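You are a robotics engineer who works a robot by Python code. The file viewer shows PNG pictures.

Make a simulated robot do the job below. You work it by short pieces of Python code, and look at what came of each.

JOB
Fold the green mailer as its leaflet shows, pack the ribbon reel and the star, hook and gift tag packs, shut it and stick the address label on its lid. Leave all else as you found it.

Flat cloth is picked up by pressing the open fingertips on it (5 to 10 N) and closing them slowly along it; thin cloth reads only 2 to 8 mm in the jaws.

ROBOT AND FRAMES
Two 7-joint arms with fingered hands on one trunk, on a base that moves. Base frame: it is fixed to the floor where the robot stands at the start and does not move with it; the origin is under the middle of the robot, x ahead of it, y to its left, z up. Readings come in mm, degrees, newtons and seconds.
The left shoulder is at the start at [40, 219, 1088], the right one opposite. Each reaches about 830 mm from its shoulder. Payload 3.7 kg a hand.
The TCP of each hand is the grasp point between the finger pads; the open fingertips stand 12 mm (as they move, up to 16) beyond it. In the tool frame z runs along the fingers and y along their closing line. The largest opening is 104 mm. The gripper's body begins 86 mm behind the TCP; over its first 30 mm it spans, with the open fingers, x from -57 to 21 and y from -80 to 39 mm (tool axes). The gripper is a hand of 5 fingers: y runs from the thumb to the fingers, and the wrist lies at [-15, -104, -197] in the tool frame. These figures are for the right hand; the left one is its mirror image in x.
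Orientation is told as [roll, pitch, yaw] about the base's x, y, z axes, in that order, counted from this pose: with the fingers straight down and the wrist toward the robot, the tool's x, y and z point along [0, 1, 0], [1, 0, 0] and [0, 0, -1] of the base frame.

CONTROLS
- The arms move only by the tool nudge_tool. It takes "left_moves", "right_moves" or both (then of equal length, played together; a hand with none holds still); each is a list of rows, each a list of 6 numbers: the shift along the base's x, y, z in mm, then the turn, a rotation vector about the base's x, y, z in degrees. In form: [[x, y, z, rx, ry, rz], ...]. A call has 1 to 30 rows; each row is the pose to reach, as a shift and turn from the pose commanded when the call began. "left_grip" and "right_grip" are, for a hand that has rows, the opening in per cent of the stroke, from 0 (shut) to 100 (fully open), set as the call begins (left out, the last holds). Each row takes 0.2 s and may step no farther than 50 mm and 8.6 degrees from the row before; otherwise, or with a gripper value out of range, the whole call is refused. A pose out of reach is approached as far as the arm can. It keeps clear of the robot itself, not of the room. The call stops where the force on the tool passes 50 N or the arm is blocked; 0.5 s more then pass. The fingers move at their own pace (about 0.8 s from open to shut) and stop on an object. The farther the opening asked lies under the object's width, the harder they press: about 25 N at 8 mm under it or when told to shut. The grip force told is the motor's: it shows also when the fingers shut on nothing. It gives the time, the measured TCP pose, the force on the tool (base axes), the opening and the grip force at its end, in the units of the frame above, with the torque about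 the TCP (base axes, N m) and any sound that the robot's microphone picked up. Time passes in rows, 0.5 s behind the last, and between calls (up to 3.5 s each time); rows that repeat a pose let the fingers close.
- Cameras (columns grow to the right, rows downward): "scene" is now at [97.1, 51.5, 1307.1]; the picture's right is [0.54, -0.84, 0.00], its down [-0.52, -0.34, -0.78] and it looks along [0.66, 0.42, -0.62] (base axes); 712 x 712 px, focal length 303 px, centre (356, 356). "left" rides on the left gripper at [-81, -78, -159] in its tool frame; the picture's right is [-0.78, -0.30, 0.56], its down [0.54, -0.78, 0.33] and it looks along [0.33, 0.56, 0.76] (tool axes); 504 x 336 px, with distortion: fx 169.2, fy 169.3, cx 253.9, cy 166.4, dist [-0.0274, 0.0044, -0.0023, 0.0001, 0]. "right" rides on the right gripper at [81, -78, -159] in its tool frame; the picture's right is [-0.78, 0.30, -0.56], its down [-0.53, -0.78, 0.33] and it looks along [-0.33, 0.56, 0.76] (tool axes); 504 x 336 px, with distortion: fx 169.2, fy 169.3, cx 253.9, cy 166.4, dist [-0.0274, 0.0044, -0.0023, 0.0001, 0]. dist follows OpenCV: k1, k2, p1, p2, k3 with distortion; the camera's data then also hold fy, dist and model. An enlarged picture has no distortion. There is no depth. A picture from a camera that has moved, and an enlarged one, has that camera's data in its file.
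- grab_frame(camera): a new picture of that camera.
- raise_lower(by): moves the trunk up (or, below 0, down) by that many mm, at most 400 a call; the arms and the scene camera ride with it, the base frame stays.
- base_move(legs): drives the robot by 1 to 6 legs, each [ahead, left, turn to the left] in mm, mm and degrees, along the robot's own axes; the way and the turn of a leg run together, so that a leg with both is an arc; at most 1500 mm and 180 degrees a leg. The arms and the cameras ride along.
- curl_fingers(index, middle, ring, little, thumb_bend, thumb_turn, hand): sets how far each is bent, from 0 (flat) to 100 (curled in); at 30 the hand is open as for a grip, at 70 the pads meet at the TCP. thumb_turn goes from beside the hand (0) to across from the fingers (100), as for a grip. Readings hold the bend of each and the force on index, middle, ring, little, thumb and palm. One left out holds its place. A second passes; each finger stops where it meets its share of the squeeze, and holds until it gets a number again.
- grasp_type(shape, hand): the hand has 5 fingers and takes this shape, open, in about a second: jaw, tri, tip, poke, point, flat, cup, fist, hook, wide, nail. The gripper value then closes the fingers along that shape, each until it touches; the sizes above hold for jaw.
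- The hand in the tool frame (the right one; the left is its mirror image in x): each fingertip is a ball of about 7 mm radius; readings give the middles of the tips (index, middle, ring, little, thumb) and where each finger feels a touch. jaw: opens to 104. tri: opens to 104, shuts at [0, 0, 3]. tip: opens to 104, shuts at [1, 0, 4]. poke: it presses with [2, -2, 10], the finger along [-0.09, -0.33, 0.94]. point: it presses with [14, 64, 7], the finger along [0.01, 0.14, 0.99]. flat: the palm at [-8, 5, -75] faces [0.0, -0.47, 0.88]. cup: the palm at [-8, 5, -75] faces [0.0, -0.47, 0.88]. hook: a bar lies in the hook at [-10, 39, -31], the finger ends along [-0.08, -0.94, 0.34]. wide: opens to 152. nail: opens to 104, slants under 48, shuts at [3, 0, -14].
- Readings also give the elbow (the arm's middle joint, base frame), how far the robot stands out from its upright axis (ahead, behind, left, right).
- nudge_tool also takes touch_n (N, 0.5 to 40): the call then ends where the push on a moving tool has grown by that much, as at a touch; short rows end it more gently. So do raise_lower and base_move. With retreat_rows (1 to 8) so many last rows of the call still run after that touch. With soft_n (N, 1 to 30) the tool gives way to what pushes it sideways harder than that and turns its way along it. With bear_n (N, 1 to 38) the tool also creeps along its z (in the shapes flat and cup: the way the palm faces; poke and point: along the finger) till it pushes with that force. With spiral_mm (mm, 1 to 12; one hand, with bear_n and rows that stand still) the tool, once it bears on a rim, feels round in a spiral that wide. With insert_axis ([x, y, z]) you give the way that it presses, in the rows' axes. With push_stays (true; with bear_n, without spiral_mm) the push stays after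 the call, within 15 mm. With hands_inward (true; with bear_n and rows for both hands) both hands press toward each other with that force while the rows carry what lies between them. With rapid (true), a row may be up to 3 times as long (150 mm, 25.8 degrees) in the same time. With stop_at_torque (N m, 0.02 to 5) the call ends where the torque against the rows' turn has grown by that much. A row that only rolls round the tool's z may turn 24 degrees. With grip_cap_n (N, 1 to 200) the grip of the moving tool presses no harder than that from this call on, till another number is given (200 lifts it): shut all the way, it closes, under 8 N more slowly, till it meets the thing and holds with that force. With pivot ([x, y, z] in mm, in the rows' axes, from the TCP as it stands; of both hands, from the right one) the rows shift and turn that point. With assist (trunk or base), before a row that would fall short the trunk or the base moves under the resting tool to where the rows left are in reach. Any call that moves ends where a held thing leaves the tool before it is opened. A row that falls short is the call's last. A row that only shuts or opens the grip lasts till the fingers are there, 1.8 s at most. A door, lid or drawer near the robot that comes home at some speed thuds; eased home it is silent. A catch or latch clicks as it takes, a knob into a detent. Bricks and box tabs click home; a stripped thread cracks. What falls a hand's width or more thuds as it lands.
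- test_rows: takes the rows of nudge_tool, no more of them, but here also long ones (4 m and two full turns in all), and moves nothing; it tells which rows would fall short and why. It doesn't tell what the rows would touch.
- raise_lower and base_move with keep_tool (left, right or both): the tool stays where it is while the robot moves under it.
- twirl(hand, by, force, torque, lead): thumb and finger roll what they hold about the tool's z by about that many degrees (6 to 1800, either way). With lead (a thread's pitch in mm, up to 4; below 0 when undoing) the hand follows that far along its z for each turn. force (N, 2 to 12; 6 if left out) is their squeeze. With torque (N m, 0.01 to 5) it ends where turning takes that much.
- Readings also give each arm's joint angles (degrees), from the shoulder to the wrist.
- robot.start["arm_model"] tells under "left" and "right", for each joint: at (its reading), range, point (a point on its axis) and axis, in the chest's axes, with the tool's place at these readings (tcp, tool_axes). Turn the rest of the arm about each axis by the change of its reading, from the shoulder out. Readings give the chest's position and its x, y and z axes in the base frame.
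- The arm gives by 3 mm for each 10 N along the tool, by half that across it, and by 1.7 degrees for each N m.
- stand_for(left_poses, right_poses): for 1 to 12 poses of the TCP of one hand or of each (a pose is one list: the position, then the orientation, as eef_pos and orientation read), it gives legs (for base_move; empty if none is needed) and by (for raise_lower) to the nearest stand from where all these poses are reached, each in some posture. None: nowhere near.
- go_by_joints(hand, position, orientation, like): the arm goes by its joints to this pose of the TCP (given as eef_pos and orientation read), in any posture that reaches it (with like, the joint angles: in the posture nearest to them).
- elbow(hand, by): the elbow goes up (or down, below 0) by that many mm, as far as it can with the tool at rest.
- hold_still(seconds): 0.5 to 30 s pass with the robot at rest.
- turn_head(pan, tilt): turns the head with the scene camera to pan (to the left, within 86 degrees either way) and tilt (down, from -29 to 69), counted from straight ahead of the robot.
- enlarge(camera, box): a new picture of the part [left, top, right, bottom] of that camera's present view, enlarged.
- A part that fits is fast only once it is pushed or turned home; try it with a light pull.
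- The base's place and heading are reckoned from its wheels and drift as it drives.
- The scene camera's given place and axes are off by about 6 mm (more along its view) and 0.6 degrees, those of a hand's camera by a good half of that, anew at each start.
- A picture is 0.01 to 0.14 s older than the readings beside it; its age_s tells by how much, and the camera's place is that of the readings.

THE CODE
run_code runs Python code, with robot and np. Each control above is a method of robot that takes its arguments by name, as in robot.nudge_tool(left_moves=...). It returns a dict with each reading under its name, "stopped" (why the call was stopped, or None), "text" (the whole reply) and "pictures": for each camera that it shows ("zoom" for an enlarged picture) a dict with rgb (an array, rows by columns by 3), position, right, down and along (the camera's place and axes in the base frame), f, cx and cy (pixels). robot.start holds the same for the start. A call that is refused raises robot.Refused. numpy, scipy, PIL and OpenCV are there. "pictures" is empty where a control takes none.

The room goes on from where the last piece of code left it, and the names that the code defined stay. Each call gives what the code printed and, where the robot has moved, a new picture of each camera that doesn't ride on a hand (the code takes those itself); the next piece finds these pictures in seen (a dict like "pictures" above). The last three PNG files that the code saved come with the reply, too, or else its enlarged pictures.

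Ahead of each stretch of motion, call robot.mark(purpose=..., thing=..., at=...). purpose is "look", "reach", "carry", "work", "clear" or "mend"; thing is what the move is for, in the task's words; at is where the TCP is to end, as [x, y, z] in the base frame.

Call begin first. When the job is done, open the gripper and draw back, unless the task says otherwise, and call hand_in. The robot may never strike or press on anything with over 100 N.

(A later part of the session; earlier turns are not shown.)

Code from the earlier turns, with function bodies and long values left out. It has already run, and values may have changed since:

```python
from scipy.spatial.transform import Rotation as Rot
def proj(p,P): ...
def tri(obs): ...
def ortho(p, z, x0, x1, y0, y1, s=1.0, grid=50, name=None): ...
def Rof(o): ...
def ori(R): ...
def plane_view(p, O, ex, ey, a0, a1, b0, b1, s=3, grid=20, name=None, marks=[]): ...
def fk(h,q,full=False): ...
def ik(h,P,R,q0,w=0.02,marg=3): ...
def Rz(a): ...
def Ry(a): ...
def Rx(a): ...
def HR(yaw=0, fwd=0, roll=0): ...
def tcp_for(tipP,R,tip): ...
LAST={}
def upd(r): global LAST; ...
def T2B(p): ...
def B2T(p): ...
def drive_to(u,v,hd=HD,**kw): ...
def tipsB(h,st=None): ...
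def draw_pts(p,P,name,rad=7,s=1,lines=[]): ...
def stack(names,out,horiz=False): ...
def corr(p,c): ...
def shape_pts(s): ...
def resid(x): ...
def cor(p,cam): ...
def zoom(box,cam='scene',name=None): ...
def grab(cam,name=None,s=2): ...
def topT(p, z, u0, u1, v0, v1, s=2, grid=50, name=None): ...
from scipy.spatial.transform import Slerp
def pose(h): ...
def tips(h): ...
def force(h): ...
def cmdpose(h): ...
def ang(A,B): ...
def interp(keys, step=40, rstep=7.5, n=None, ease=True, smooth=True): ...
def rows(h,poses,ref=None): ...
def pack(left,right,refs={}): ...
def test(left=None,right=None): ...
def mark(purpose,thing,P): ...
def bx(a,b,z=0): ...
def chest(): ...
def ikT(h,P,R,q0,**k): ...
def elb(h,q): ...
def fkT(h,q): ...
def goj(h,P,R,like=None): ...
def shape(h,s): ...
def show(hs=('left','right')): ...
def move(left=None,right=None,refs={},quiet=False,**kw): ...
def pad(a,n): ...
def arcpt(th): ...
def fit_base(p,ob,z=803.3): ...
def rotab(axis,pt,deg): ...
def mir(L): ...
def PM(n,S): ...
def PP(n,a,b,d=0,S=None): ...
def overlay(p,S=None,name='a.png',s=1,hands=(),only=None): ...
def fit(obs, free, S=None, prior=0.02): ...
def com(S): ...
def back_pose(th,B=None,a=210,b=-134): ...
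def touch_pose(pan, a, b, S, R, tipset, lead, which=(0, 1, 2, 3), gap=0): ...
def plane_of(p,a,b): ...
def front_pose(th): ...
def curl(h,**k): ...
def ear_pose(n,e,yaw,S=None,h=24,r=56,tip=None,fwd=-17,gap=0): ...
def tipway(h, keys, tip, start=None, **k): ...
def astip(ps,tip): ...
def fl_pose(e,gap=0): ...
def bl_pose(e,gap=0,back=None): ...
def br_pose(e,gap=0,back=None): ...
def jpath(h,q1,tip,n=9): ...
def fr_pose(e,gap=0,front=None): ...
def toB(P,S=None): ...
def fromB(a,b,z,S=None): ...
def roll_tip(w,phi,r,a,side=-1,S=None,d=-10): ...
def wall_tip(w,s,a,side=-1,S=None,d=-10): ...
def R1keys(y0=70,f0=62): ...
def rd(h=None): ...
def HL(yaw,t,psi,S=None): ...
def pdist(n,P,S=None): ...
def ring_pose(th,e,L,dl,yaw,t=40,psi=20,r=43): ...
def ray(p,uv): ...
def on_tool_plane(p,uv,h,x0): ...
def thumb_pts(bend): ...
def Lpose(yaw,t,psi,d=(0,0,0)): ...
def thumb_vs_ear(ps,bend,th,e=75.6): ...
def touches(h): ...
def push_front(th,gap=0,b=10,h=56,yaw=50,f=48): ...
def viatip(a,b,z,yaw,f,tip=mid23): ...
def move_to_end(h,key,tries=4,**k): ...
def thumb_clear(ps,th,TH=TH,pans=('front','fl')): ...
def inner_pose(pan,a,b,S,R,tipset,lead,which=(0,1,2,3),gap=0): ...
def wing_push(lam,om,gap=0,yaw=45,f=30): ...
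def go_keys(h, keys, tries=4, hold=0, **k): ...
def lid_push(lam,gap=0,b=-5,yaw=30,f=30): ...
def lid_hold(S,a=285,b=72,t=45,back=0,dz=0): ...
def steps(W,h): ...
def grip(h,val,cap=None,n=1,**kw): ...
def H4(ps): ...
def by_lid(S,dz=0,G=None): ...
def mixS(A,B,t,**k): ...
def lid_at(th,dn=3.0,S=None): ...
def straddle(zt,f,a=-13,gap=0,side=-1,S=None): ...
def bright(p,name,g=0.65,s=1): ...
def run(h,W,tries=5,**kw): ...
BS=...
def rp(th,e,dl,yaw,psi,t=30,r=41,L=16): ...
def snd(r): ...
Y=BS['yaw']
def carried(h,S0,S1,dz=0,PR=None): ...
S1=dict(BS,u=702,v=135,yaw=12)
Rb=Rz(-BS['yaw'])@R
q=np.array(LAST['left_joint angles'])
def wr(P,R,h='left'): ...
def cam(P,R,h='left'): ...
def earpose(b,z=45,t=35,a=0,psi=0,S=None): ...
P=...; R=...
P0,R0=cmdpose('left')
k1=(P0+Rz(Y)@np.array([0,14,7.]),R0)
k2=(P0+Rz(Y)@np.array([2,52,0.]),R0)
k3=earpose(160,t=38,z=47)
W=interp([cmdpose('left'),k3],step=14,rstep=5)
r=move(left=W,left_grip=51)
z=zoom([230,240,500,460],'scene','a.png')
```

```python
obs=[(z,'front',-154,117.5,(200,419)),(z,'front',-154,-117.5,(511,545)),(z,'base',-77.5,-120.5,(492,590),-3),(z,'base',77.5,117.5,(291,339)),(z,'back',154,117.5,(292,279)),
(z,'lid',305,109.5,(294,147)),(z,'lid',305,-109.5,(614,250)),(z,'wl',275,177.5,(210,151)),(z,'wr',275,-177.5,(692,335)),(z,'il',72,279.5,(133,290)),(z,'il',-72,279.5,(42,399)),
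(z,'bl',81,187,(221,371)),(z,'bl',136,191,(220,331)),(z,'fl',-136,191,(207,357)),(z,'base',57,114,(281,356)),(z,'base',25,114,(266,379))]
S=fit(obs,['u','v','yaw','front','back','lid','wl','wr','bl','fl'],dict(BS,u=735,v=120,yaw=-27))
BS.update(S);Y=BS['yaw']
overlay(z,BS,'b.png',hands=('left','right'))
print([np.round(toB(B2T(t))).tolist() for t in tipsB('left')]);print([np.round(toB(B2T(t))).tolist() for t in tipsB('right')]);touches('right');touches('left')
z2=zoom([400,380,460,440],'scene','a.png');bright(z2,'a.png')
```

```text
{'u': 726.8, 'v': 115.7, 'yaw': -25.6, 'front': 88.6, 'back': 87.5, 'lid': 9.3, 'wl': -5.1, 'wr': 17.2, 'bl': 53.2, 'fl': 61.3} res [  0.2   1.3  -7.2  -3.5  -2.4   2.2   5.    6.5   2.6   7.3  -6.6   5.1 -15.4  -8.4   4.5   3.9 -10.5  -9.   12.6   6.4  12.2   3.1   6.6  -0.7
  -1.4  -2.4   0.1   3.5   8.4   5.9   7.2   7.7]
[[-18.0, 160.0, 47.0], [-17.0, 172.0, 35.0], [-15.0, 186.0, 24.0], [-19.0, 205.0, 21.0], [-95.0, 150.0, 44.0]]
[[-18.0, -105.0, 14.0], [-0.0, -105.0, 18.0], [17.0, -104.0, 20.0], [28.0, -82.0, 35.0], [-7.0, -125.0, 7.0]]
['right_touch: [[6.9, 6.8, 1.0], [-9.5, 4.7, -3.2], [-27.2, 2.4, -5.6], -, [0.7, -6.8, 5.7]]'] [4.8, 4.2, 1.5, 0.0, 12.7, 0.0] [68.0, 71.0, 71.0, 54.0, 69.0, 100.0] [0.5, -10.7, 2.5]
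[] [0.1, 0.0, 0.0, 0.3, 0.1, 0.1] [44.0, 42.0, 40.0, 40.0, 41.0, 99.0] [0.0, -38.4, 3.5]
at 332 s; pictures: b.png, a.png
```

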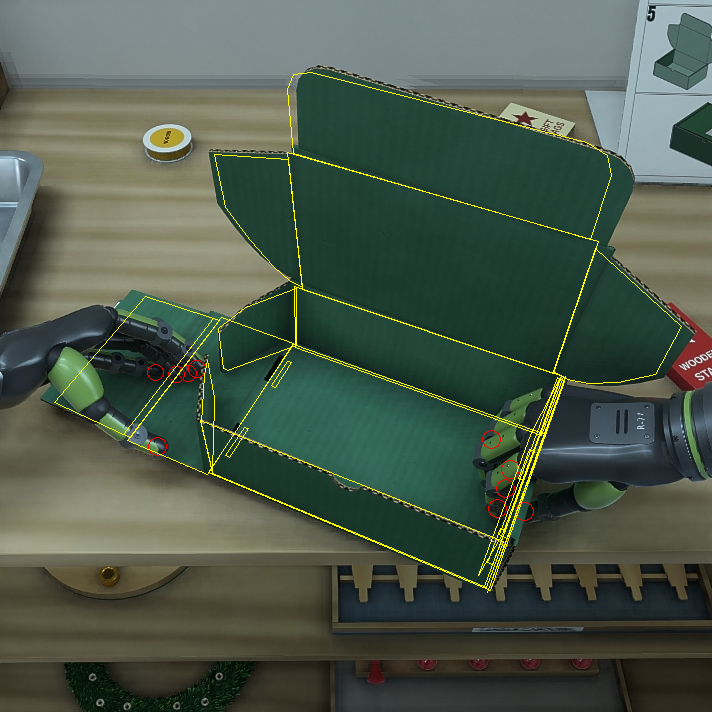

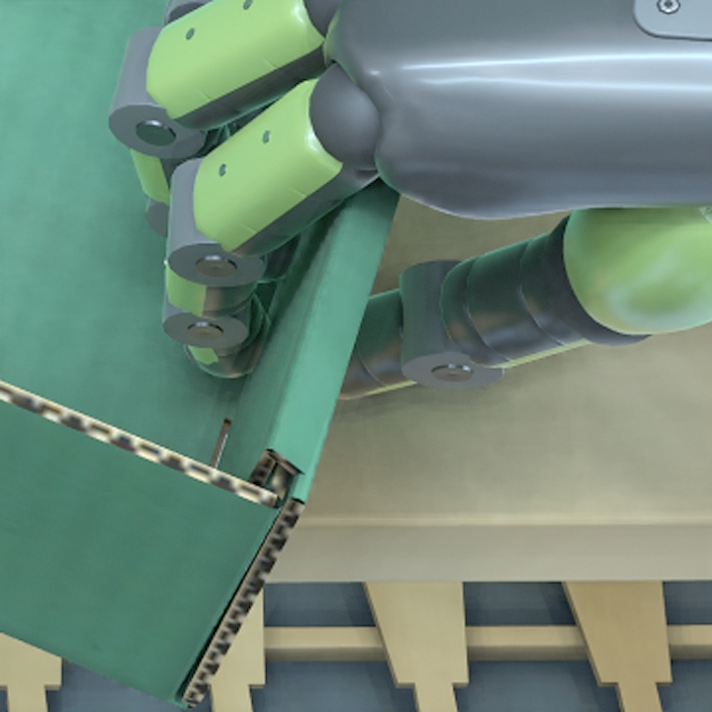

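```python
S=fit(obs,['u','v','z','roll','tilt','yaw','front','back','lid','wl','wr','bl','fl','ol'],dict(BS))
BS.update(S);Y=BS['yaw']
overlay(z,BS,'b.png',hands=('left','right'))
print([np.round(toB(B2T(t))).tolist() for t in tipsB('left')]);print([np.round(toB(B2T(t))).tolist() for t in tipsB('right')])
print(PP('base',0,120,0),PP('base',0,-120,0),PP('il',0,279,0))
pl=grab('left','c.png',2)
```

```text
{'u': 725.6, 'v': 118.1, 'z': 810.0, 'roll': 3.5, 'tilt': 0.2, 'yaw': -23.7, 'front': 87.7, 'back': 88.3, 'lid': 9.4, 'wl': -0.3, 'wr': 17.5, 'bl': 60.0, 'fl': 64.0, 'ol': -2.2} res [-0.2  0.6  0.5 -0.4 -1.2  0.8 -2.3 -0.6 -1.1  1.1  0.2  0.6 -0.5 -0.8  0.5  0.3  0.4  0.3 -0.7 -0.4 -0.6  0.8  3.7 -0.6 -1.4 -1.2  0.  -1.9  1.6
 -0.7  1.1  1.9]
[[-10.0, 161.0, 31.0], [-9.0, 172.0, 17.0], [-7.0, 185.0, 6.0], [-10.0, 204.0, 2.0], [-88.0, 153.0, 28.0]]
[[-19.0, -105.0, 14.0], [-2.0, -106.0, 18.0], [16.0, -105.0, 20.0], [27.0, -83.0, 33.0], [-9.0, -126.0, 9.0]]
[773.8 227.8 817.4] [677.4   8.5 802.6] [837.7 373.4 821.1]
at 332 s; pictures: b.png, c.png
```

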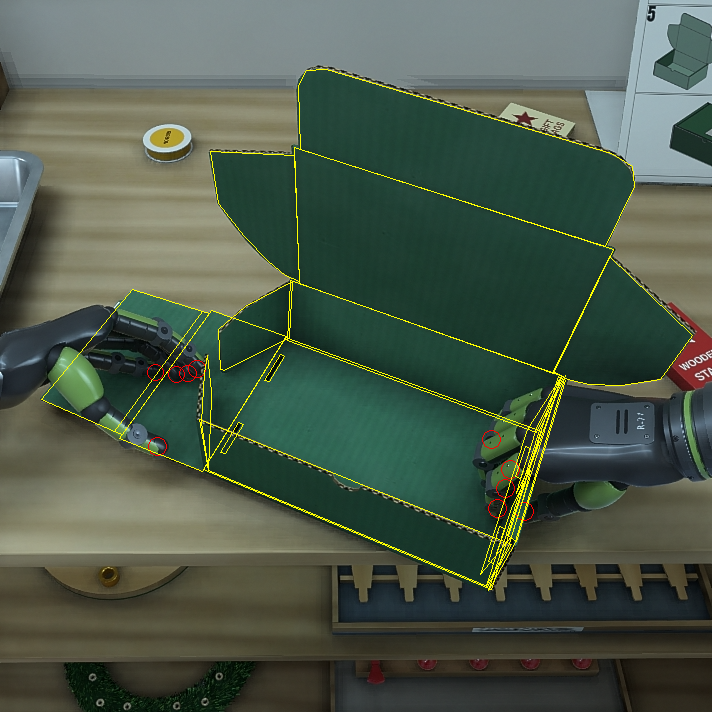

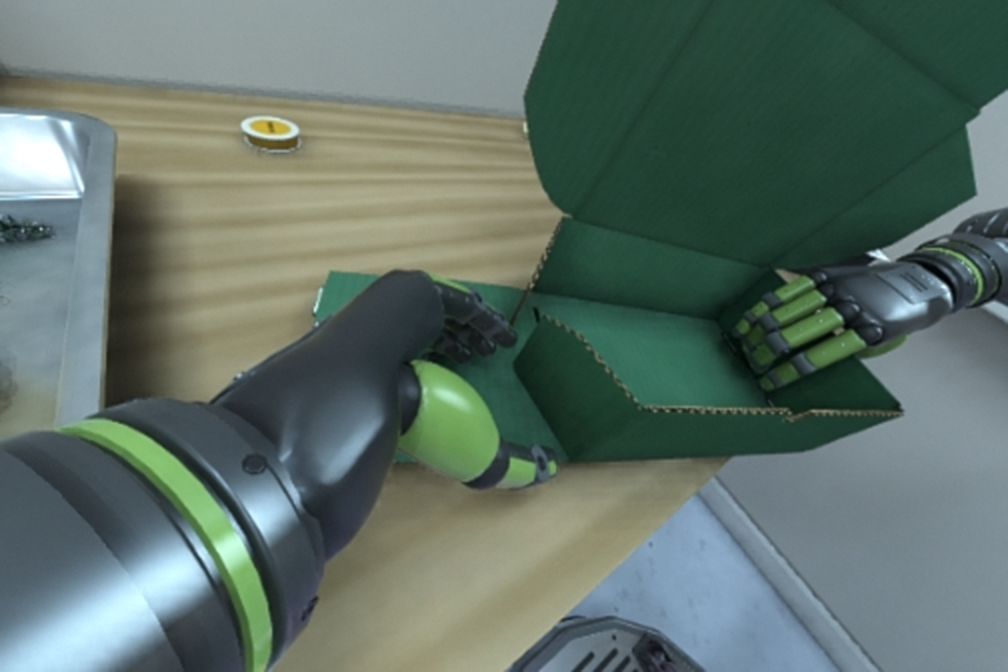

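```python
S1=dict(BS,roll=-1.0,tilt=0,z=803.3)
e0=PP('base',0,-121,-3,BS);e1=PP('base',0,-121,-3,S1);S1['u']+=e0[0]-e1[0];S1['v']+=e0[1]-e1[1];S1['z']+=e0[2]-e1[2]
kR=carried('right',BS,S1,dz=2.0)
S2=dict(S1,roll=0,z=803.3,ol=0)
P0,R0=cmdpose('left')
ka=(P0+Rz(Y)@np.array([8,12,4.]),R0);kb=earpose(166,t=38,z=47,S=S2,a=-12);kc=earpose(158,t=38,z=47,S=S2)
print(kR[0],ori(kR[1]),kc[0],wr(*kc))
WL=interp([(P0,R0),ka,kb,kc],step=14,rstep=4);WR=interp([cmdpose('right'),kR],n=4,ease=False)
mark('reach','left ears of the mailer',kc[0])
r=move(left=WL,right=WR,left_grip=55)
BS.update(S2)
print([np.round(toB(B2T(t))).tolist() for t in tipsB('left')]);touches('right')
z=zoom([230,240,500,460],'scene','a.png')
overlay(z,BS,'b.png',hands=('left','right'))
```

```text
[669.6  17.  815.9] [ -1.1 -12.3  75.7] [791.1 267.  849.8] [762. 459. 959.]
left P [791.4 266.1 851.7] ori [-52.1   0.1 -23.3] F [ 0.2 -0.3  0. ] Tq [-0.02, 0.01, 0.0] w 84.2 ff [0.1, 0.0, 0.0, 0.0, 0.1, 0.0] q [57, 43, -74, 73, 129, -40, -10] elb [ 502.  582. 1037.]
right P [669.6  15.2 815.4] ori [ -0.9 -12.5  75.8] F [0.1 0.9 2.2] Tq [-0.09, 0.06, 0.02] w 7.7 ff [3.4, 4.1, 1.4, 0.0, 9.1, 0.1] q [22, 45, -32, 104, 85, -62, -50] elb [ 388. -269.  961.]
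[[50.0, 155.0, 50.0], [49.0, 165.0, 37.0], [50.0, 179.0, 26.0], [51.0, 200.0, 25.0], [-50.0, 158.0, 48.0]]
['right_touch: [[6.4, 7.3, 0.7], [-9.3, 5.0, -2.5], [-27.4, 2.1, -5.8], -, [-0.5, -5.1, 4.6]]'] [3.4, 4.1, 1.4, 0.0, 9.1, 0.1] [68.0, 71.0, 71.0, 54.0, 69.0, 100.0] [0.5, -10.7, 2.5]
at 334 s; pictures: scene, a.png, b.png
```

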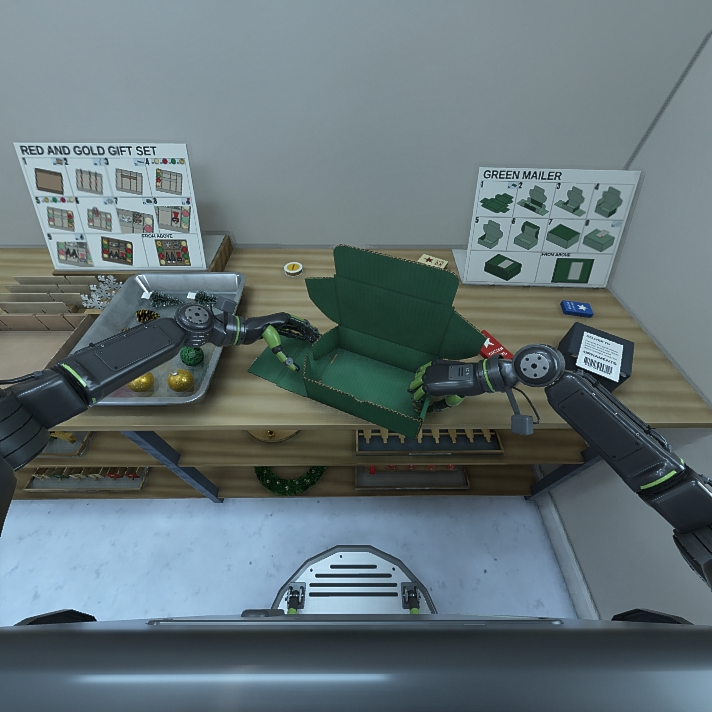

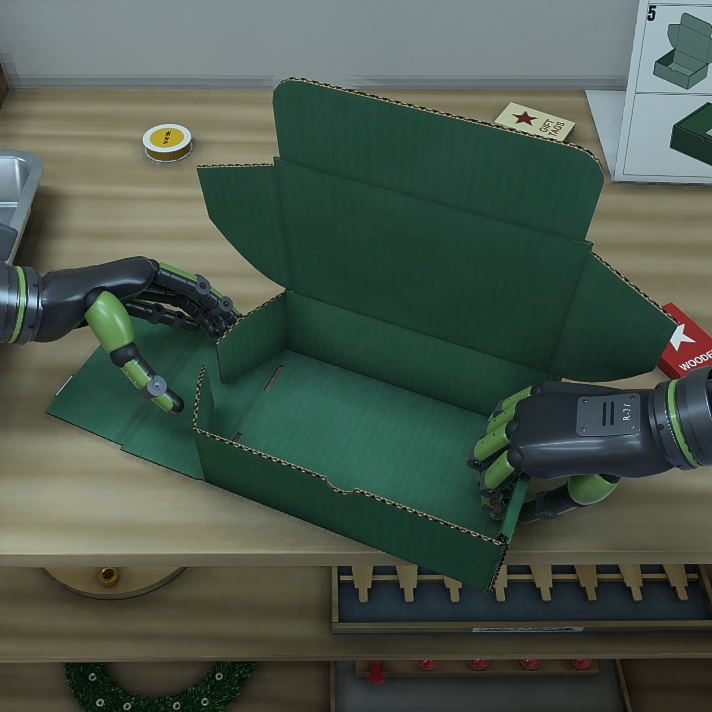

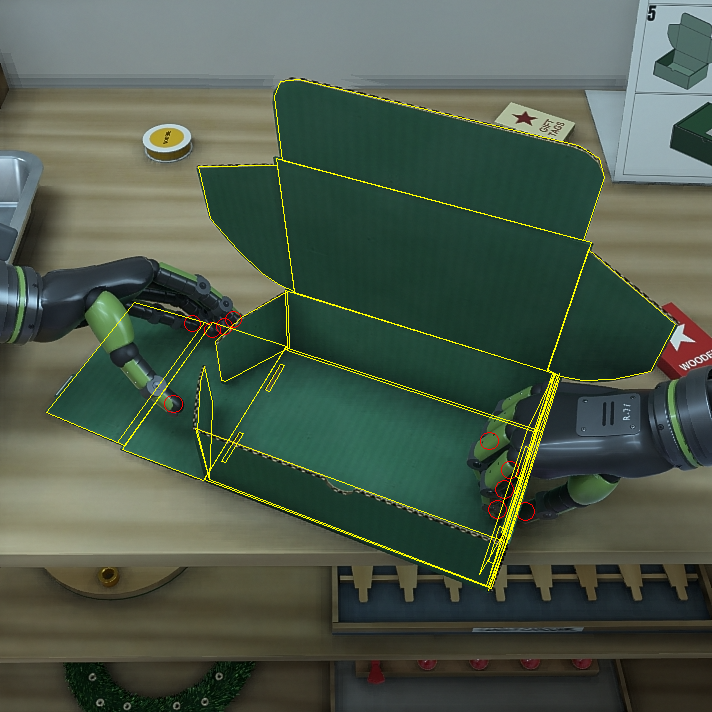

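```python
kd=earpose(71,t=38,z=45)
mark('work','left ears of the mailer: fold in',kd[0])
W=interp([cmdpose('left'),kd],step=14)
r=run('left',W);touches('left')
print([np.round(toB(B2T(t))).tolist() for t in tipsB('left')]);show(['right'])
z=zoom([230,240,500,460],'scene','a.png')
overlay(z,dict(BS,bl=158,fl=158),'b.png',hands=('left','right'))
```

```text
left P [757.3 187.6 846.4] ori [-51.8  -0.3 -23.9] F [ 0.6  0.3 -0.1] Tq [0.02, 0.01, -0.03] w 81.8 ff [0.4, 0.1, 0.0, 0.0, 0.7, 0.0] q [59, 40, -82, 83, 121, -27, 2] elb [ 516.  567. 1040.]
['left_touch: [[-10.3, 54.1, 10.9], -, -, -, [-4.0, -58.3, 1.9]]'] [0.4, 0.1, 0.0, 0.0, 0.7, 0.0] [38.0, 38.0, 38.0, 38.0, 39.0, 98.0] [-0.5, -49.8, 2.6]
[[50.0, 69.0, 45.0], [50.0, 79.0, 32.0], [51.0, 93.0, 22.0], [52.0, 114.0, 21.0], [-49.0, 74.0, 42.0]]
right P [669.6  14.7 815.5] ori [ -0.9 -12.5  75.9] F [-0.2 -1.7  3.5] Tq [-0.13, 0.04, 0.05] w 8.1 ff [2.8, 4.2, 3.1, 0.0, 10.7, 0.1] q [22, 45, -32, 104, 85, -62, -51] elb [ 388. -270.  963.]
at 337 s; pictures: scene, a.png, b.png
```

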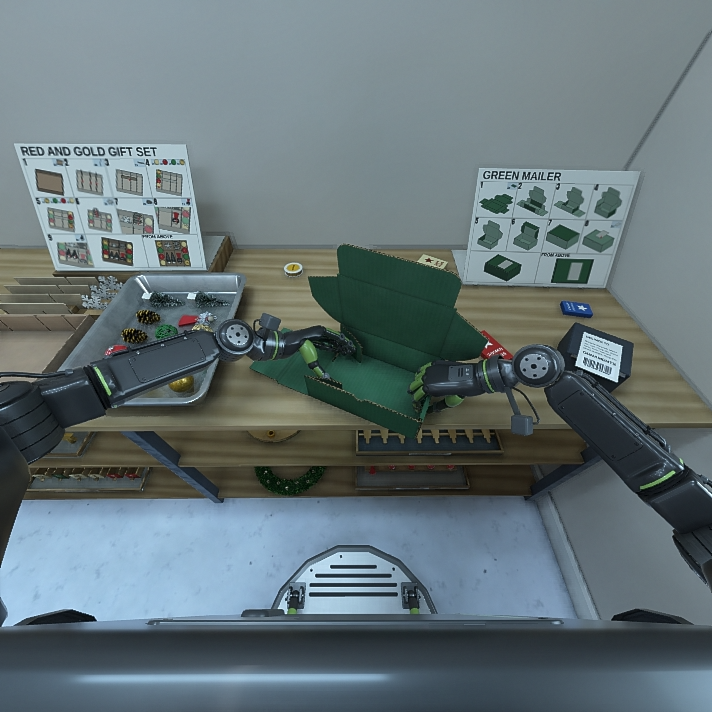

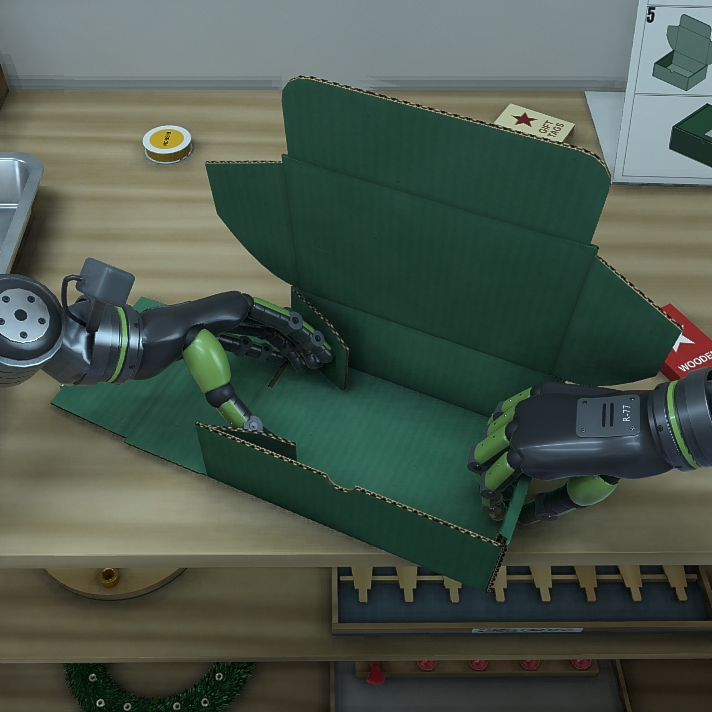

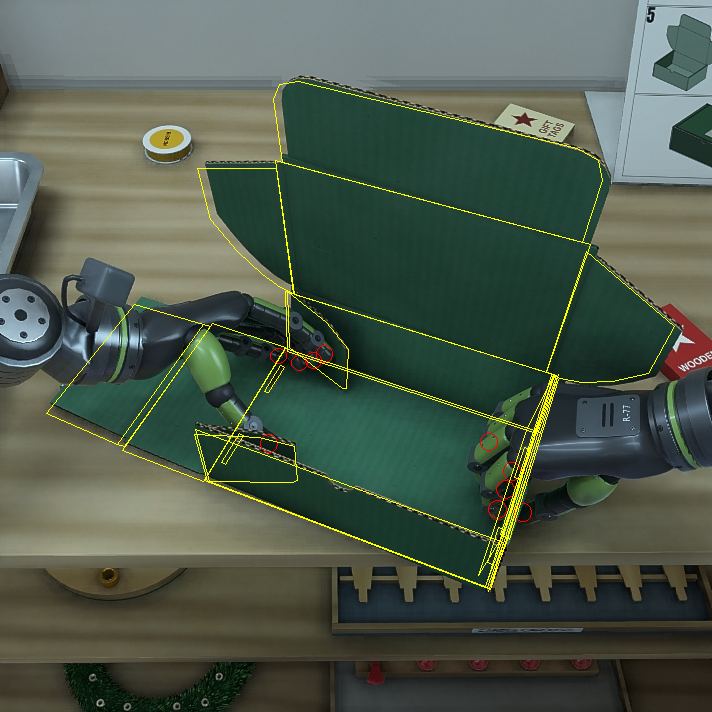

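```python
BS.update(yaw=-24.7,u=727,v=116.5);Y=BS['yaw']
S1=dict(BS,u=702,v=135,yaw=12)
kR=carried('right',BS,S1);print(kR[0],ori(kR[1]),ikT('right',*kR,LAST['right_joint angles']))
q=np.array(LAST['left_joint angles'])
# rough point clouds
Rh=np.array([[x,y,z] for x in (14,0,-15,-30,-48) for y,z in ((40,-68),(48,-50),(45,-30),(30,-85),(10,-100),(-10,-115))]+[[22,20,-70],[22,0,-80],[22,-20,-90],[22,35,-55],[22,-30,-60]],float)
RW=np.array([kR[0]+kR[1]@p for p in Rh])
Lh=np.array([[x,y,z] for x in (12,30,50) for y,z in ((41,-50),(38,-28),(20,-14),(0,-16),(-15,-25))]+[[-20,30,-50],[-18,25,-25],[-20,-30,-50],[-10,-50,-60],[0,-20,-25]],float)
for yr,f,ro in [(0,28,-25),(0,35,-30),(-10,30,-35),(-20,30,-25),(-20,35,-15),(-35,40,0),(10,30,-35),(-30,25,-25)]:
    R=HR(yr+12,f,ro);P=tcp_for(fromB(-58,-116,82,S1),R,[-2,-2,10])
    LW=np.array([P+R@p for p in Lh]);d=np.linalg.norm(LW[:,None]-RW[None],axis=2).min()
    db=min(pdist(n,p,S1)[0] for p in LW for n in ('front','or','lid'))
    fd=Rz(-12)@R@[0.09,-0.33,0.94]
    print(yr,f,ro,wr(P,R),ikT('left',P,R,q),'hands',round(d),'box',round(db),np.round(fd,2))
```

```text
[716.7  19.5 814.4] [ -0.9 -12.5 112.6] (array([ 45.6,  28. , -40.6,  67.3,  95.2, -93.9, -89.5]), np.float64(0.02034341651182673))
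0 28 -25 [ 471.   41. 1000.] (array([ 31.9,  -7.7, -78.2, 100.7, 142.7,  99.1, -82.6]), np.float64(0.027312801536869213)) hands 28 box 9 [ 0.1 -0.3 -0.9]
0 35 -30 [457.  36. 973.] (array([ 19.6,  -9.8, -73.1,  98. , 124.2,  89.3, -81.9]), np.float64(0.026236788475193614)) hands 31 box 7 [ 0.3 -0.4 -0.9]
-10 30 -35 [475.  90. 981.] (array([ 36. ,   2.7, -83. , 107.8, 147.7,  88.3, -70.4]), np.float64(0.02819408989949809)) hands 23 box 2 [ 0.1 -0.5 -0.8]
-20 30 -25 [489. 105. 994.] (array([ 48.8,   5.9, -90.3, 110.3, 161. ,  87.3, -73.9]), np.float64(0.030249973452367726)) hands 21 box 15 [ 0.1 -0.4 -0.9]
-20 35 -15 [475.  82. 988.] (array([ 44.8,   1.6, -89.5, 107.1, 153.2,  92. , -85.4]), np.float64(0.029164340035185265)) hands 24 box 18 [ 0.2 -0.2 -0.9]
-35 40 0 [482. 108. 978.] (array([ 54.5,   5.8, -98.6, 109.8, 155.9,  84.3, -92.7]), np.float64(0.030711370295620495)) hands 25 box 23 [ 0.3 -0.1 -0.9]
10 30 -35 [459.  19. 981.] (array([ 16.6, -14.4, -70. ,  94.9, 121.2,  92.1, -76.8]), np.float64(0.025340860474949222)) hands 32 box 0 [ 0.3 -0.5 -0.8]
-30 25 -25 [ 522.  138. 1009.] (array([   2.8,  -12.8,  -42.6,  112.8,  161. ,   58.9, -143.2]), np.float64(2.948800804221282)) hands 14 box 25 [-0.1 -0.3 -0.9]
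at 337 s; pictures: none, as the robot has not moved
```

```python
out=[]
for Sx in [dict(BS,u=BS['u']+32),dict(BS,u=735,v=125,yaw=-10)]:
  kRx=carried('right',BS,Sx);RW=np.array([kRx[0]+kRx[1]@p for p in Rh])
  for yr in (-60,-45,-30,-15,0):
    for f in (15,25,35):
      for ro in (-35,-20,-5,10):
        R=HR(yr+Sx['yaw'],f,ro);P=tcp_for(fromB(-58,-116,82,Sx),R,[-2,-2,10])
        LW=np.array([P+R@p for p in Lh]);d=np.linalg.norm(LW[:,None]-RW[None],axis=2).min()
        db=min(pdist(n,p,Sx)[0] for p in LW for n in ('front','or','lid'))
        fd=Rz(-Sx['yaw'])@R@[0.09,-0.33,0.94]
        if d<19 or db<8 or fd[2]>-0.88: continue
        qq,e=ikT('left',P,R,q)
        if e<1: out.append((np.abs(qq-q).max(),Sx['yaw'],yr,f,ro,np.round(qq).astype(int).tolist(),round(d),round(db),np.round(fd,2).tolist()))
out.sort(key=lambda o:o[0])
for o in out[:16]: print(o)
```

```text
(np.float64(36.213728112175566), -24.7, -60, 35, 10, [62, 29, -88, 103, 86, -13, -34], 20, 26, [0.36, -0.11, -0.93])
(np.float64(81.7918349664344), -24.7, -15, 35, -20, [75, 21, -114, 117, 161, 55, -58], 26, 11, [0.2, -0.3, -0.93])
(np.float64(84.70974376662143), -24.7, -45, 35, 10, [37, 24, -64, 112, 36, -33, -2], 23, 26, [0.37, -0.01, -0.93])
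(np.float64(85.61311981027941), -10, -30, 35, -20, [85, 14, -124, 115, 161, 59, -45], 20, 21, [0.11, -0.35, -0.93])
(np.float64(85.91915498793665), -10, -60, 35, 10, [37, 21, -64, 111, 35, -33, -1], 20, 26, [0.36, -0.11, -0.93])
(np.float64(86.47583180546468), -24.7, -30, 35, -20, [26, 20, -53, 112, 34, -36, 21], 20, 21, [0.11, -0.35, -0.93])
(np.float64(87.36519717768671), -24.7, -45, 25, 10, [48, 22, -72, 113, 33, -44, 11], 19, 31, [0.25, 0.11, -0.96])
(np.float64(95.13906260176212), -10, 0, 15, 10, [77, -9, -101, 100, 25, -102, 94], 20, 35, [-0.08, 0.26, -0.96])
(np.float64(99.81150241122896), -24.7, -30, 35, -5, [25, 17, -54, 115, 21, -42, 17], 23, 26, [0.24, -0.13, -0.96])
(np.float64(100.21033935655761), -10, -15, 35, -20, [56, 15, -98, 116, 161, 74, -74], 26, 11, [0.2, -0.3, -0.93])
(np.float64(100.69847964358924), -24.7, 0, 35, -20, [58, 17, -100, 118, 161, 74, -72], 32, 11, [0.27, -0.24, -0.93])
(np.float64(104.86135857630092), -10, -15, 15, 10, [69, -1, -94, 107, 16, -92, 76], 19, 36, [-0.01, 0.27, -0.96])
(np.float64(105.82343157870838), -24.7, 0, 15, 10, [68, 2, -93, 110, 15, -93, 75], 20, 35, [-0.08, 0.26, -0.96])
(np.float64(105.89393240281751), -24.7, -15, 25, -20, [30, 16, -57, 116, 15, -55, 45], 21, 17, [0.03, -0.27, -0.96])
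(np.float64(106.75827803728764), -24.7, -15, 15, 10, [61, 9, -86, 113, 14, -80, 57], 19, 36, [-0.01, 0.27, -0.96])
(np.float64(107.07828057936113), -10, -15, 35, -5, [52, 10, -94, 115, 161, 80, -94], 27, 24, [0.26, -0.06, -0.96])
at 337 s; pictures: none, as the robot has not moved
```

```python
P0,R0=cmdpose('left')
d=Rz(Y)@np.array([2,-2,0.])
r=move(left=[(P0+d,R0)],left_grip=66);touches('left')
print([np.round(toB(B2T(t))).tolist() for t in tipsB('left')])
z=zoom([230,240,500,460],'scene','b.png')
Sx=dict(BS,u=BS['u']+32)
kRx=carried('right',BS,Sx)
Rp=HR(-45+Y,35,0);tipP=np.array([-2,-2,10.])
Pp=tcp_for(fromB(-58,-116,82+38,Sx),Rp,tipP)
P0,R0=cmdpose('left')
ka=earpose(88,z=70,t=40,a=-3)
kb=earpose(70,z=120,t=45,a=-25,S=dict(BS,u=BS['u']+5))
Rm=Slerp([0,1],Rot.from_matrix([kb[1],Rp]))(0.55).as_matrix()
kc=(fromB(-55,-30,140,dict(BS,u=BS['u']+20)),Rm)
WL=interp([(P0,R0),ka,kb,kc,(Pp,Rp)],step=30,rstep=7)
n=len(WL);WR=[cmdpose('right')]*5+interp([cmdpose('right'),kRx],n=n-5)
print(n);test(left=WL,right=WR)
for w in WL: print(np.round(toB(w[0])),ori(w[1]))
```

```text
left P [757.8 185.9 846.1] ori [-51.8  -0.1 -23.9] F [0.  0.9 0.9] Tq [-0.02, -0.04, 0.03] w 105.1 ff [0.6, 0.1, 0.0, 0.0, 0.9, 0.0] q [59, 39, -83, 83, 120, -26, 2] elb [ 519.  571. 1039.]
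['left_touch: [[-9.6, 64.0, 6.7], -, -, -, [-1.4, -67.7, 6.6]]'] [0.6, 0.1, 0.0, 0.0, 0.9, 0.0] [31.0, 32.0, 32.0, 32.0, 38.0, 99.0] [0.0, -59.5, 1.3]
[[55.0, 70.0, 46.0], [56.0, 80.0, 31.0], [57.0, 94.0, 21.0], [54.0, 118.0, 20.0], [-60.0, 74.0, 42.0]]
15
TEST: every row is in reach
left fingertips at the last pose, as now bent (base frame): [[543.0, 387.0, 955.0], [555.0, 399.0, 960.0], [567.0, 412.0, 966.0], [565.0, 431.0, 980.0], [486.0, 432.0, 906.0]]
right fingertips at the last pose, as now bent (base frame): [[550.0, 429.0, 815.0], [568.0, 432.0, 819.0], [584.0, 434.0, 821.0], [590.0, 460.0, 833.0], [563.0, 411.0, 808.0]]
[-1. 80. 47.] [-51.5  -0.1 -24. ]
[-2. 90. 61.] [-50.6  -0.  -24.4]
[-6. 90. 86.] [-48.6   0.  -24.7]
[-17.  80. 114.] [-46.    0.  -24.7]
[-25.  69. 124.] [-43.1  -3.1 -26.6]
[-30.  52. 130.] [-39.8  -8.1 -29.9]
[-34.  32. 135.] [-36.1 -12.8 -33.6]
[-36.   9. 138.] [-32.1 -17.3 -37.6]
[-37. -12. 140.] [-27.6 -21.5 -42.1]
[-37. -31. 140.] [-22.6 -25.3 -47.1]
[-36. -50. 139.] [-17.1 -28.7 -52.6]
[-35. -68. 136.] [-11.  -31.6 -58.7]
[-33. -85. 133.] [ -5.1 -33.7 -64.6]
[-31. -95. 130.] [ -1.3 -34.7 -68.4]
[-30. -98. 129.] [  0.  -35.  -69.7]
at 338 s; pictures: scene, b.png
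```

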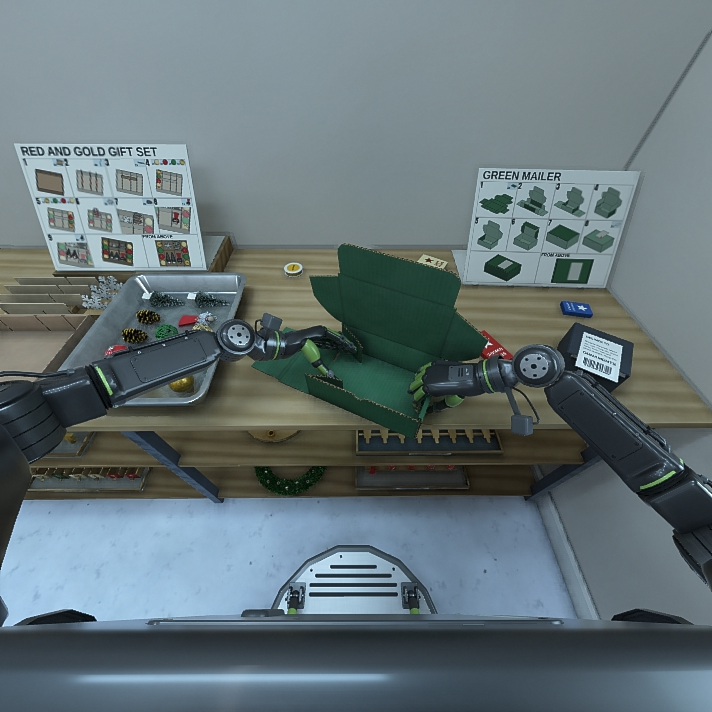

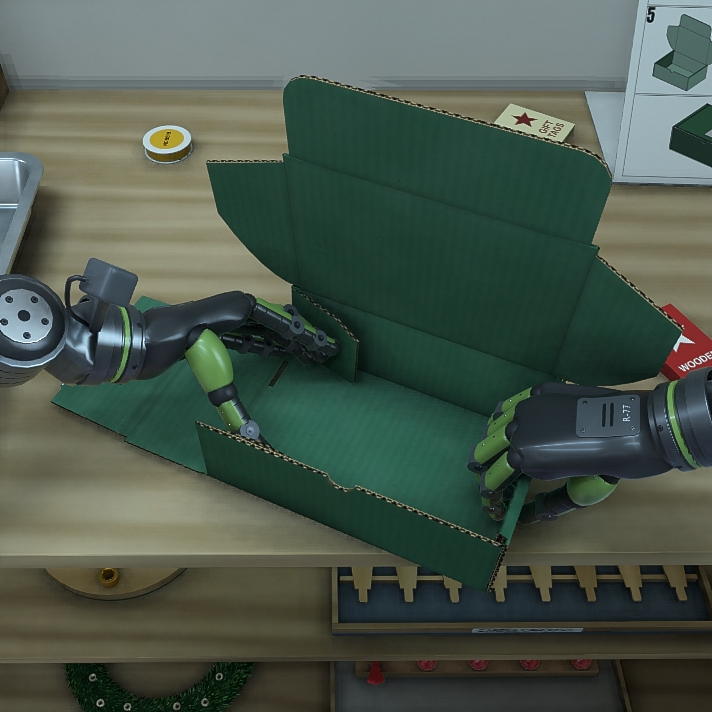

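```python
mark('reach','spine of the right side wall',Pp)
r=move(left=WL,right=WR,left_grip=25)
print(r['stopped'])
if not r['stopped']:
    shape('left','poke');BS.update(Sx)
show();touches('right')
z=zoom([230,240,500,460],'scene','a.png')
overlay(z,dict(BS,bl=95,fl=95),'b.png',hands=('left','right'))
pr=grab('right','c.png',2)
```

```text
NOTE: ['stopped in row 6 (left hand): the held thing left the tool; the commanded pose is now the measured one']
left P [749.4 198.2 912.2] ori [-46.4  -0.2 -24.6] F [-0.1  0.2  0.1] Tq [-0.02, -0.03, 0.05] w 43.5 ff [0.0, 0.1, 0.0, 0.0, 0.0, 0.0] q [74, 45, -92, 95, 111, -26, 20] elb [ 523.  592. 1106.]
right P [669.7  14.5 815.6] ori [ -0.8 -12.4  75.8] F [-0.1 -0.5  1.5] Tq [-0.12, 0.09, 0.0] w 8.0 ff [3.9, 3.9, 2.0, 0.0, 10.3, 0.1] q [22, 45, -32, 104, 85, -62, -50] elb [ 388. -271.  958.]
stopped in row 6 (left hand): the held thing left the tool; the commanded pose is now the measured one
left P [749.4 198.2 912.2] ori [-46.4  -0.2 -24.6] F [-0.1  0.2  0.1] Tq [-0.02, -0.03, 0.05] w 43.5 ff [0.0, 0.1, 0.0, 0.0, 0.0, 0.0] q [74, 45, -92, 95, 111, -26, 20] elb [ 523.  592. 1106.]
right P [669.7  14.5 815.6] ori [ -0.8 -12.4  75.8] F [-0.1 -0.5  1.5] Tq [-0.12, 0.09, 0.0] w 8.0 ff [3.9, 3.9, 2.0, 0.0, 10.3, 0.1] q [22, 45, -32, 104, 85, -62, -50] elb [ 388. -271.  958.]
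['right_touch: [[7.9, 7.3, 1.0], [-8.8, 3.8, -2.5], [-25.0, -0.3, -7.0], -, [0.2, -6.1, 4.8]]'] [3.9, 3.9, 2.0, 0.0, 10.3, 0.1] [68.0, 71.0, 72.0, 54.0, 69.0, 100.0] [0.5, -11.0, 3.6]
at 340 s; pictures: scene, a.png, b.png, c.png
```

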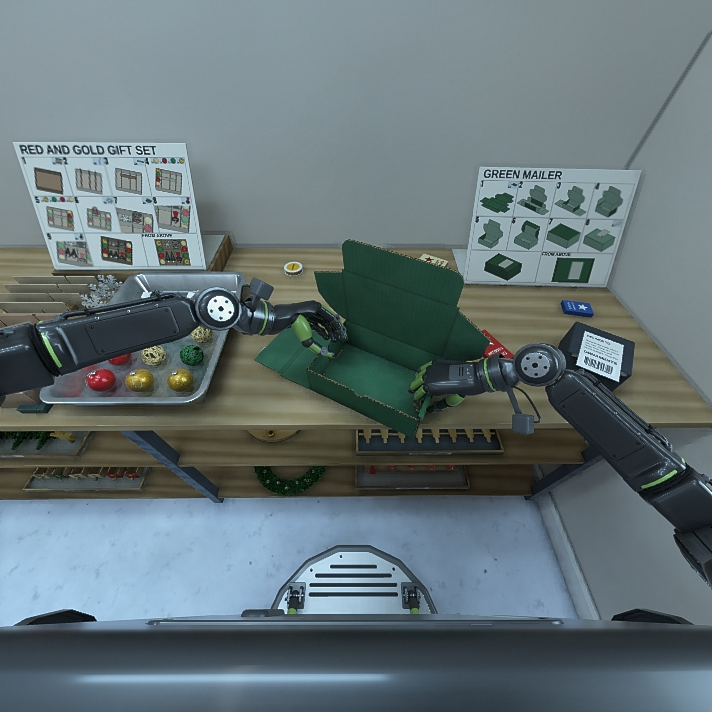

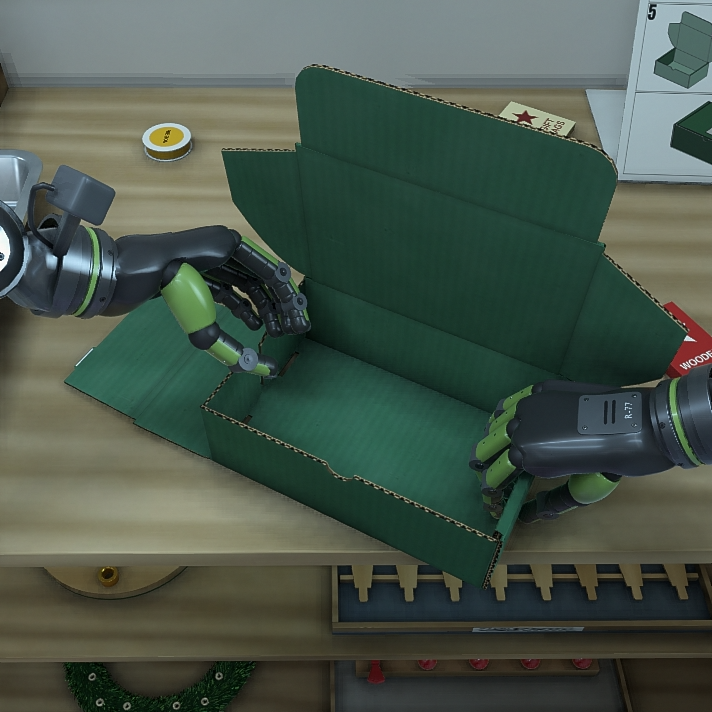

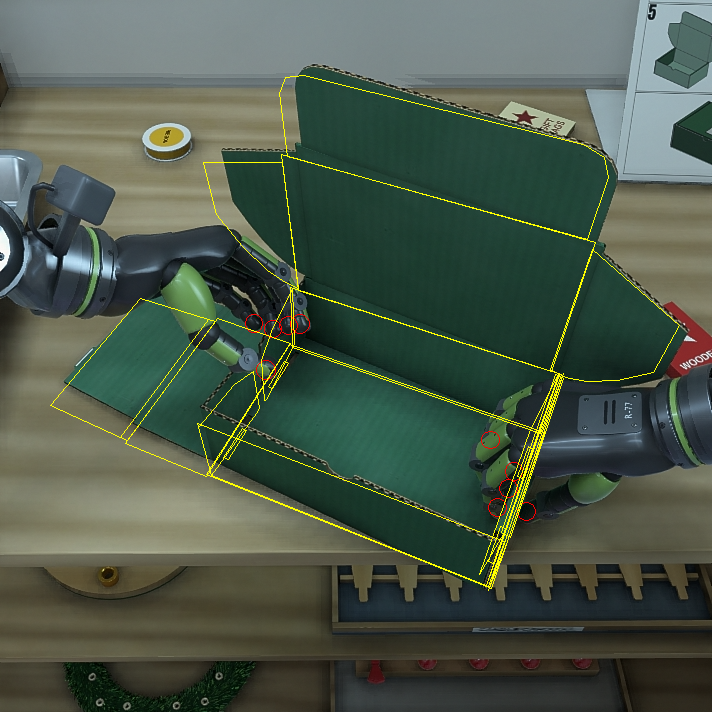

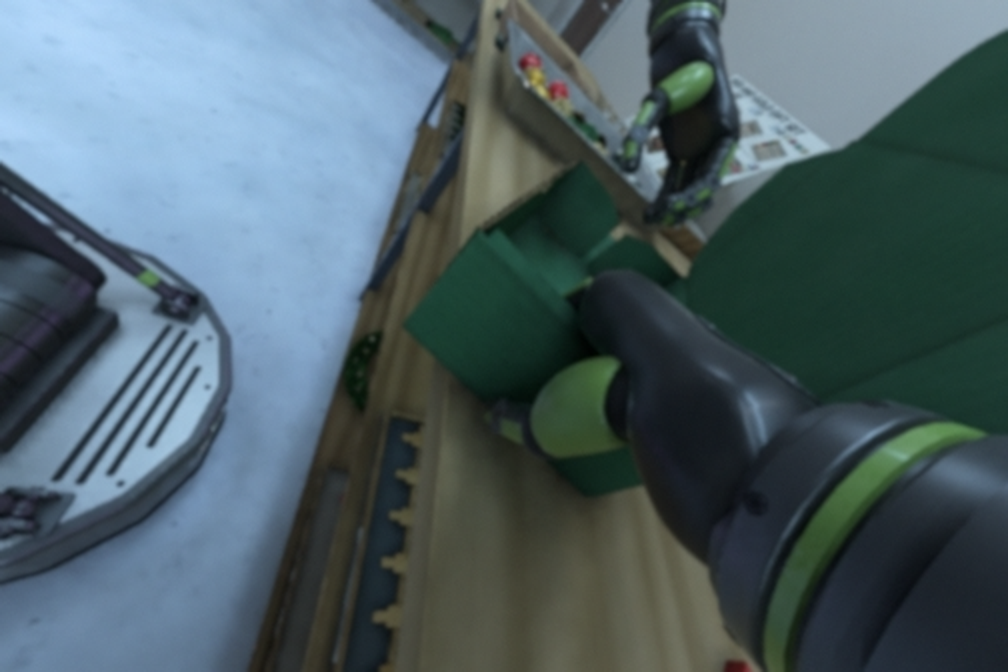

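```python
obs=[(z,'front',-154,117.5,(205,406)),(z,'front',-154,-117.5,(497,540)),(z,'base',-77.5,-120.5,(487,588),-3),(z,'back',154,117.5,(303,277)),
(z,'lid',305,109.5,(297,144)),(z,'lid',305,-109.5,(605,244)),(z,'wl',275,177.5,(222,150)),(z,'wr',275,-177.5,(688,328)),(z,'il',-72,279.5,(65,382)),(z,'ol',-79,198,(133,424))]
S=fit(obs,['u','v','yaw','front','back','lid','wl','wr'],dict(BS,yaw=-28))
BS.update(S);Y=BS['yaw'];BS.update(bl=95,fl=95)
print([np.round(toB(B2T(t))).tolist() for t in tipsB('right')])
Sx=dict(BS,u=BS['u']+34)
kRx=carried('right',BS,Sx)
Rp=HR(-42+Y,35,0)
Pp=tcp_for(fromB(-58,-116,82+25,Sx),Rp,tipP)
P0,R0=cmdpose('left')
Rm=Slerp([0,1],Rot.from_matrix([R0,Rp]))(0.55).as_matrix()
kc=(fromB(-55,-30,135,dict(BS,u=BS['u']+20)),Rm)
WL=interp([(P0,R0),kc,(Pp,Rp)],step=30,rstep=7)
n=len(WL);WR=interp([cmdpose('right'),kRx],n=n-3)
print(n,Pp);test(left=WL,right=WR)
```

```text
{'u': 733.5, 'v': 112.5, 'yaw': -28.6, 'front': 87.5, 'back': 88.7, 'lid': 8.5, 'wl': 0.2, 'wr': 14.2} res [-1.6  0.6  1.1 -0.9 -1.8  0.5  1.6  1.5  0.4  0.6 -1.7 -0.8  0.7  0.6 -0.5 -0.4  0.5  1.   2.1 -0.4]
[[-18.0, -105.0, 12.0], [0.0, -107.0, 16.0], [16.0, -106.0, 18.0], [26.0, -80.0, 31.0], [-7.0, -126.0, 6.0]]
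12 [661.6  42.8 919.6]
TEST: every row is in reach
left fingertips at the last pose, as now bent (base frame): [[527.0, 402.0, 931.0], [540.0, 414.0, 934.0], [549.0, 429.0, 936.0], [552.0, 444.0, 946.0], [500.0, 428.0, 907.0]]
right fingertips at the last pose, as now bent (base frame): [[553.0, 431.0, 815.0], [570.0, 432.0, 820.0], [587.0, 435.0, 822.0], [592.0, 461.0, 835.0], [566.0, 412.0, 810.0]]
at 340 s; pictures: scene
```

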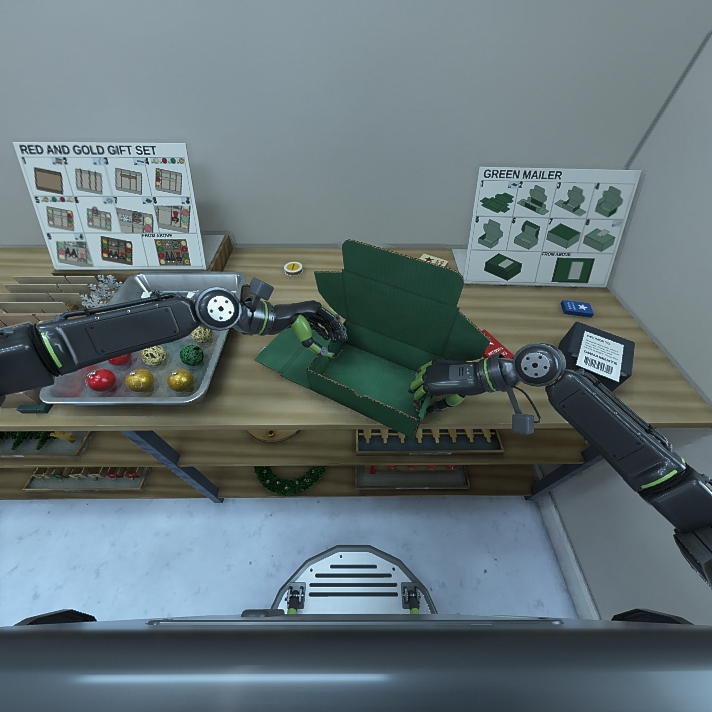

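```python
mark('reach','spine of the right side wall',Pp)
shape('left','poke')
r=move(left=WL,right=WR)
if not r['stopped']: BS.update(Sx)
touches('right')
z=zoom([230,240,500,460],'scene','a.png')
overlay(z,BS,'b.png',hands=('left','right'))
pr=grab('right','c.png',2)
print([np.round(toB(B2T(t))).tolist() for t in tipsB('right')],[np.round(toB(B2T(t))).tolist() for t in tipsB('left')])
```

```text
None [70.0, 90.0, 92.0, 92.0, 100.0, 95.0] [[-1.7, 3.1, 4.5], [9.9, -2.7, -42.9], [25.0, -6.8, -49.6], [37.4, -9.3, -55.5], [-11.0, 2.0, -38.9]]
left P [661.7  43.2 919. ] ori [ -0.1 -35.  -70.6] F [-0.2  0.   0. ] Tq [0.0, 0.02, 0.04] w 0.0 ff [0.0, 0.0, 0.0, 0.0, 0.0, 0.0] q [64, 30, -88, 111, 30, -19, 36] elb [ 550.  521. 1043.]
right P [703.3  14.9 816.1] ori [ -0.8 -12.2  75.8] F [-0.3 -0.1  0.5] Tq [-0.1, 0.08, 0.03] w 8.6 ff [3.9, 4.2, 3.3, 0.0, 11.0, 0.0] q [28, 41, -33, 96, 86, -65, -53] elb [ 415. -255.  959.]
['right_touch: [[8.7, 7.5, 1.9], [-8.4, 2.8, -4.1], [-23.8, -0.9, -7.2], -, [-0.4, -6.7, 4.6]]'] [3.9, 4.2, 3.3, 0.0, 11.0, 0.0] [68.0, 72.0, 73.0, 54.0, 69.0, 100.0] [0.5, -11.0, 3.6]
[[-18.0, -105.0, 12.0], [-1.0, -106.0, 17.0], [15.0, -107.0, 20.0], [25.0, -80.0, 32.0], [-8.0, -126.0, 7.0]] [[-60.0, -114.0, 113.0], [-76.0, -85.0, 152.0], [-71.0, -67.0, 157.0], [-67.0, -56.0, 162.0], [-83.0, -98.0, 148.0]]
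at 344 s; pictures: scene, a.png, b.png, c.png
```

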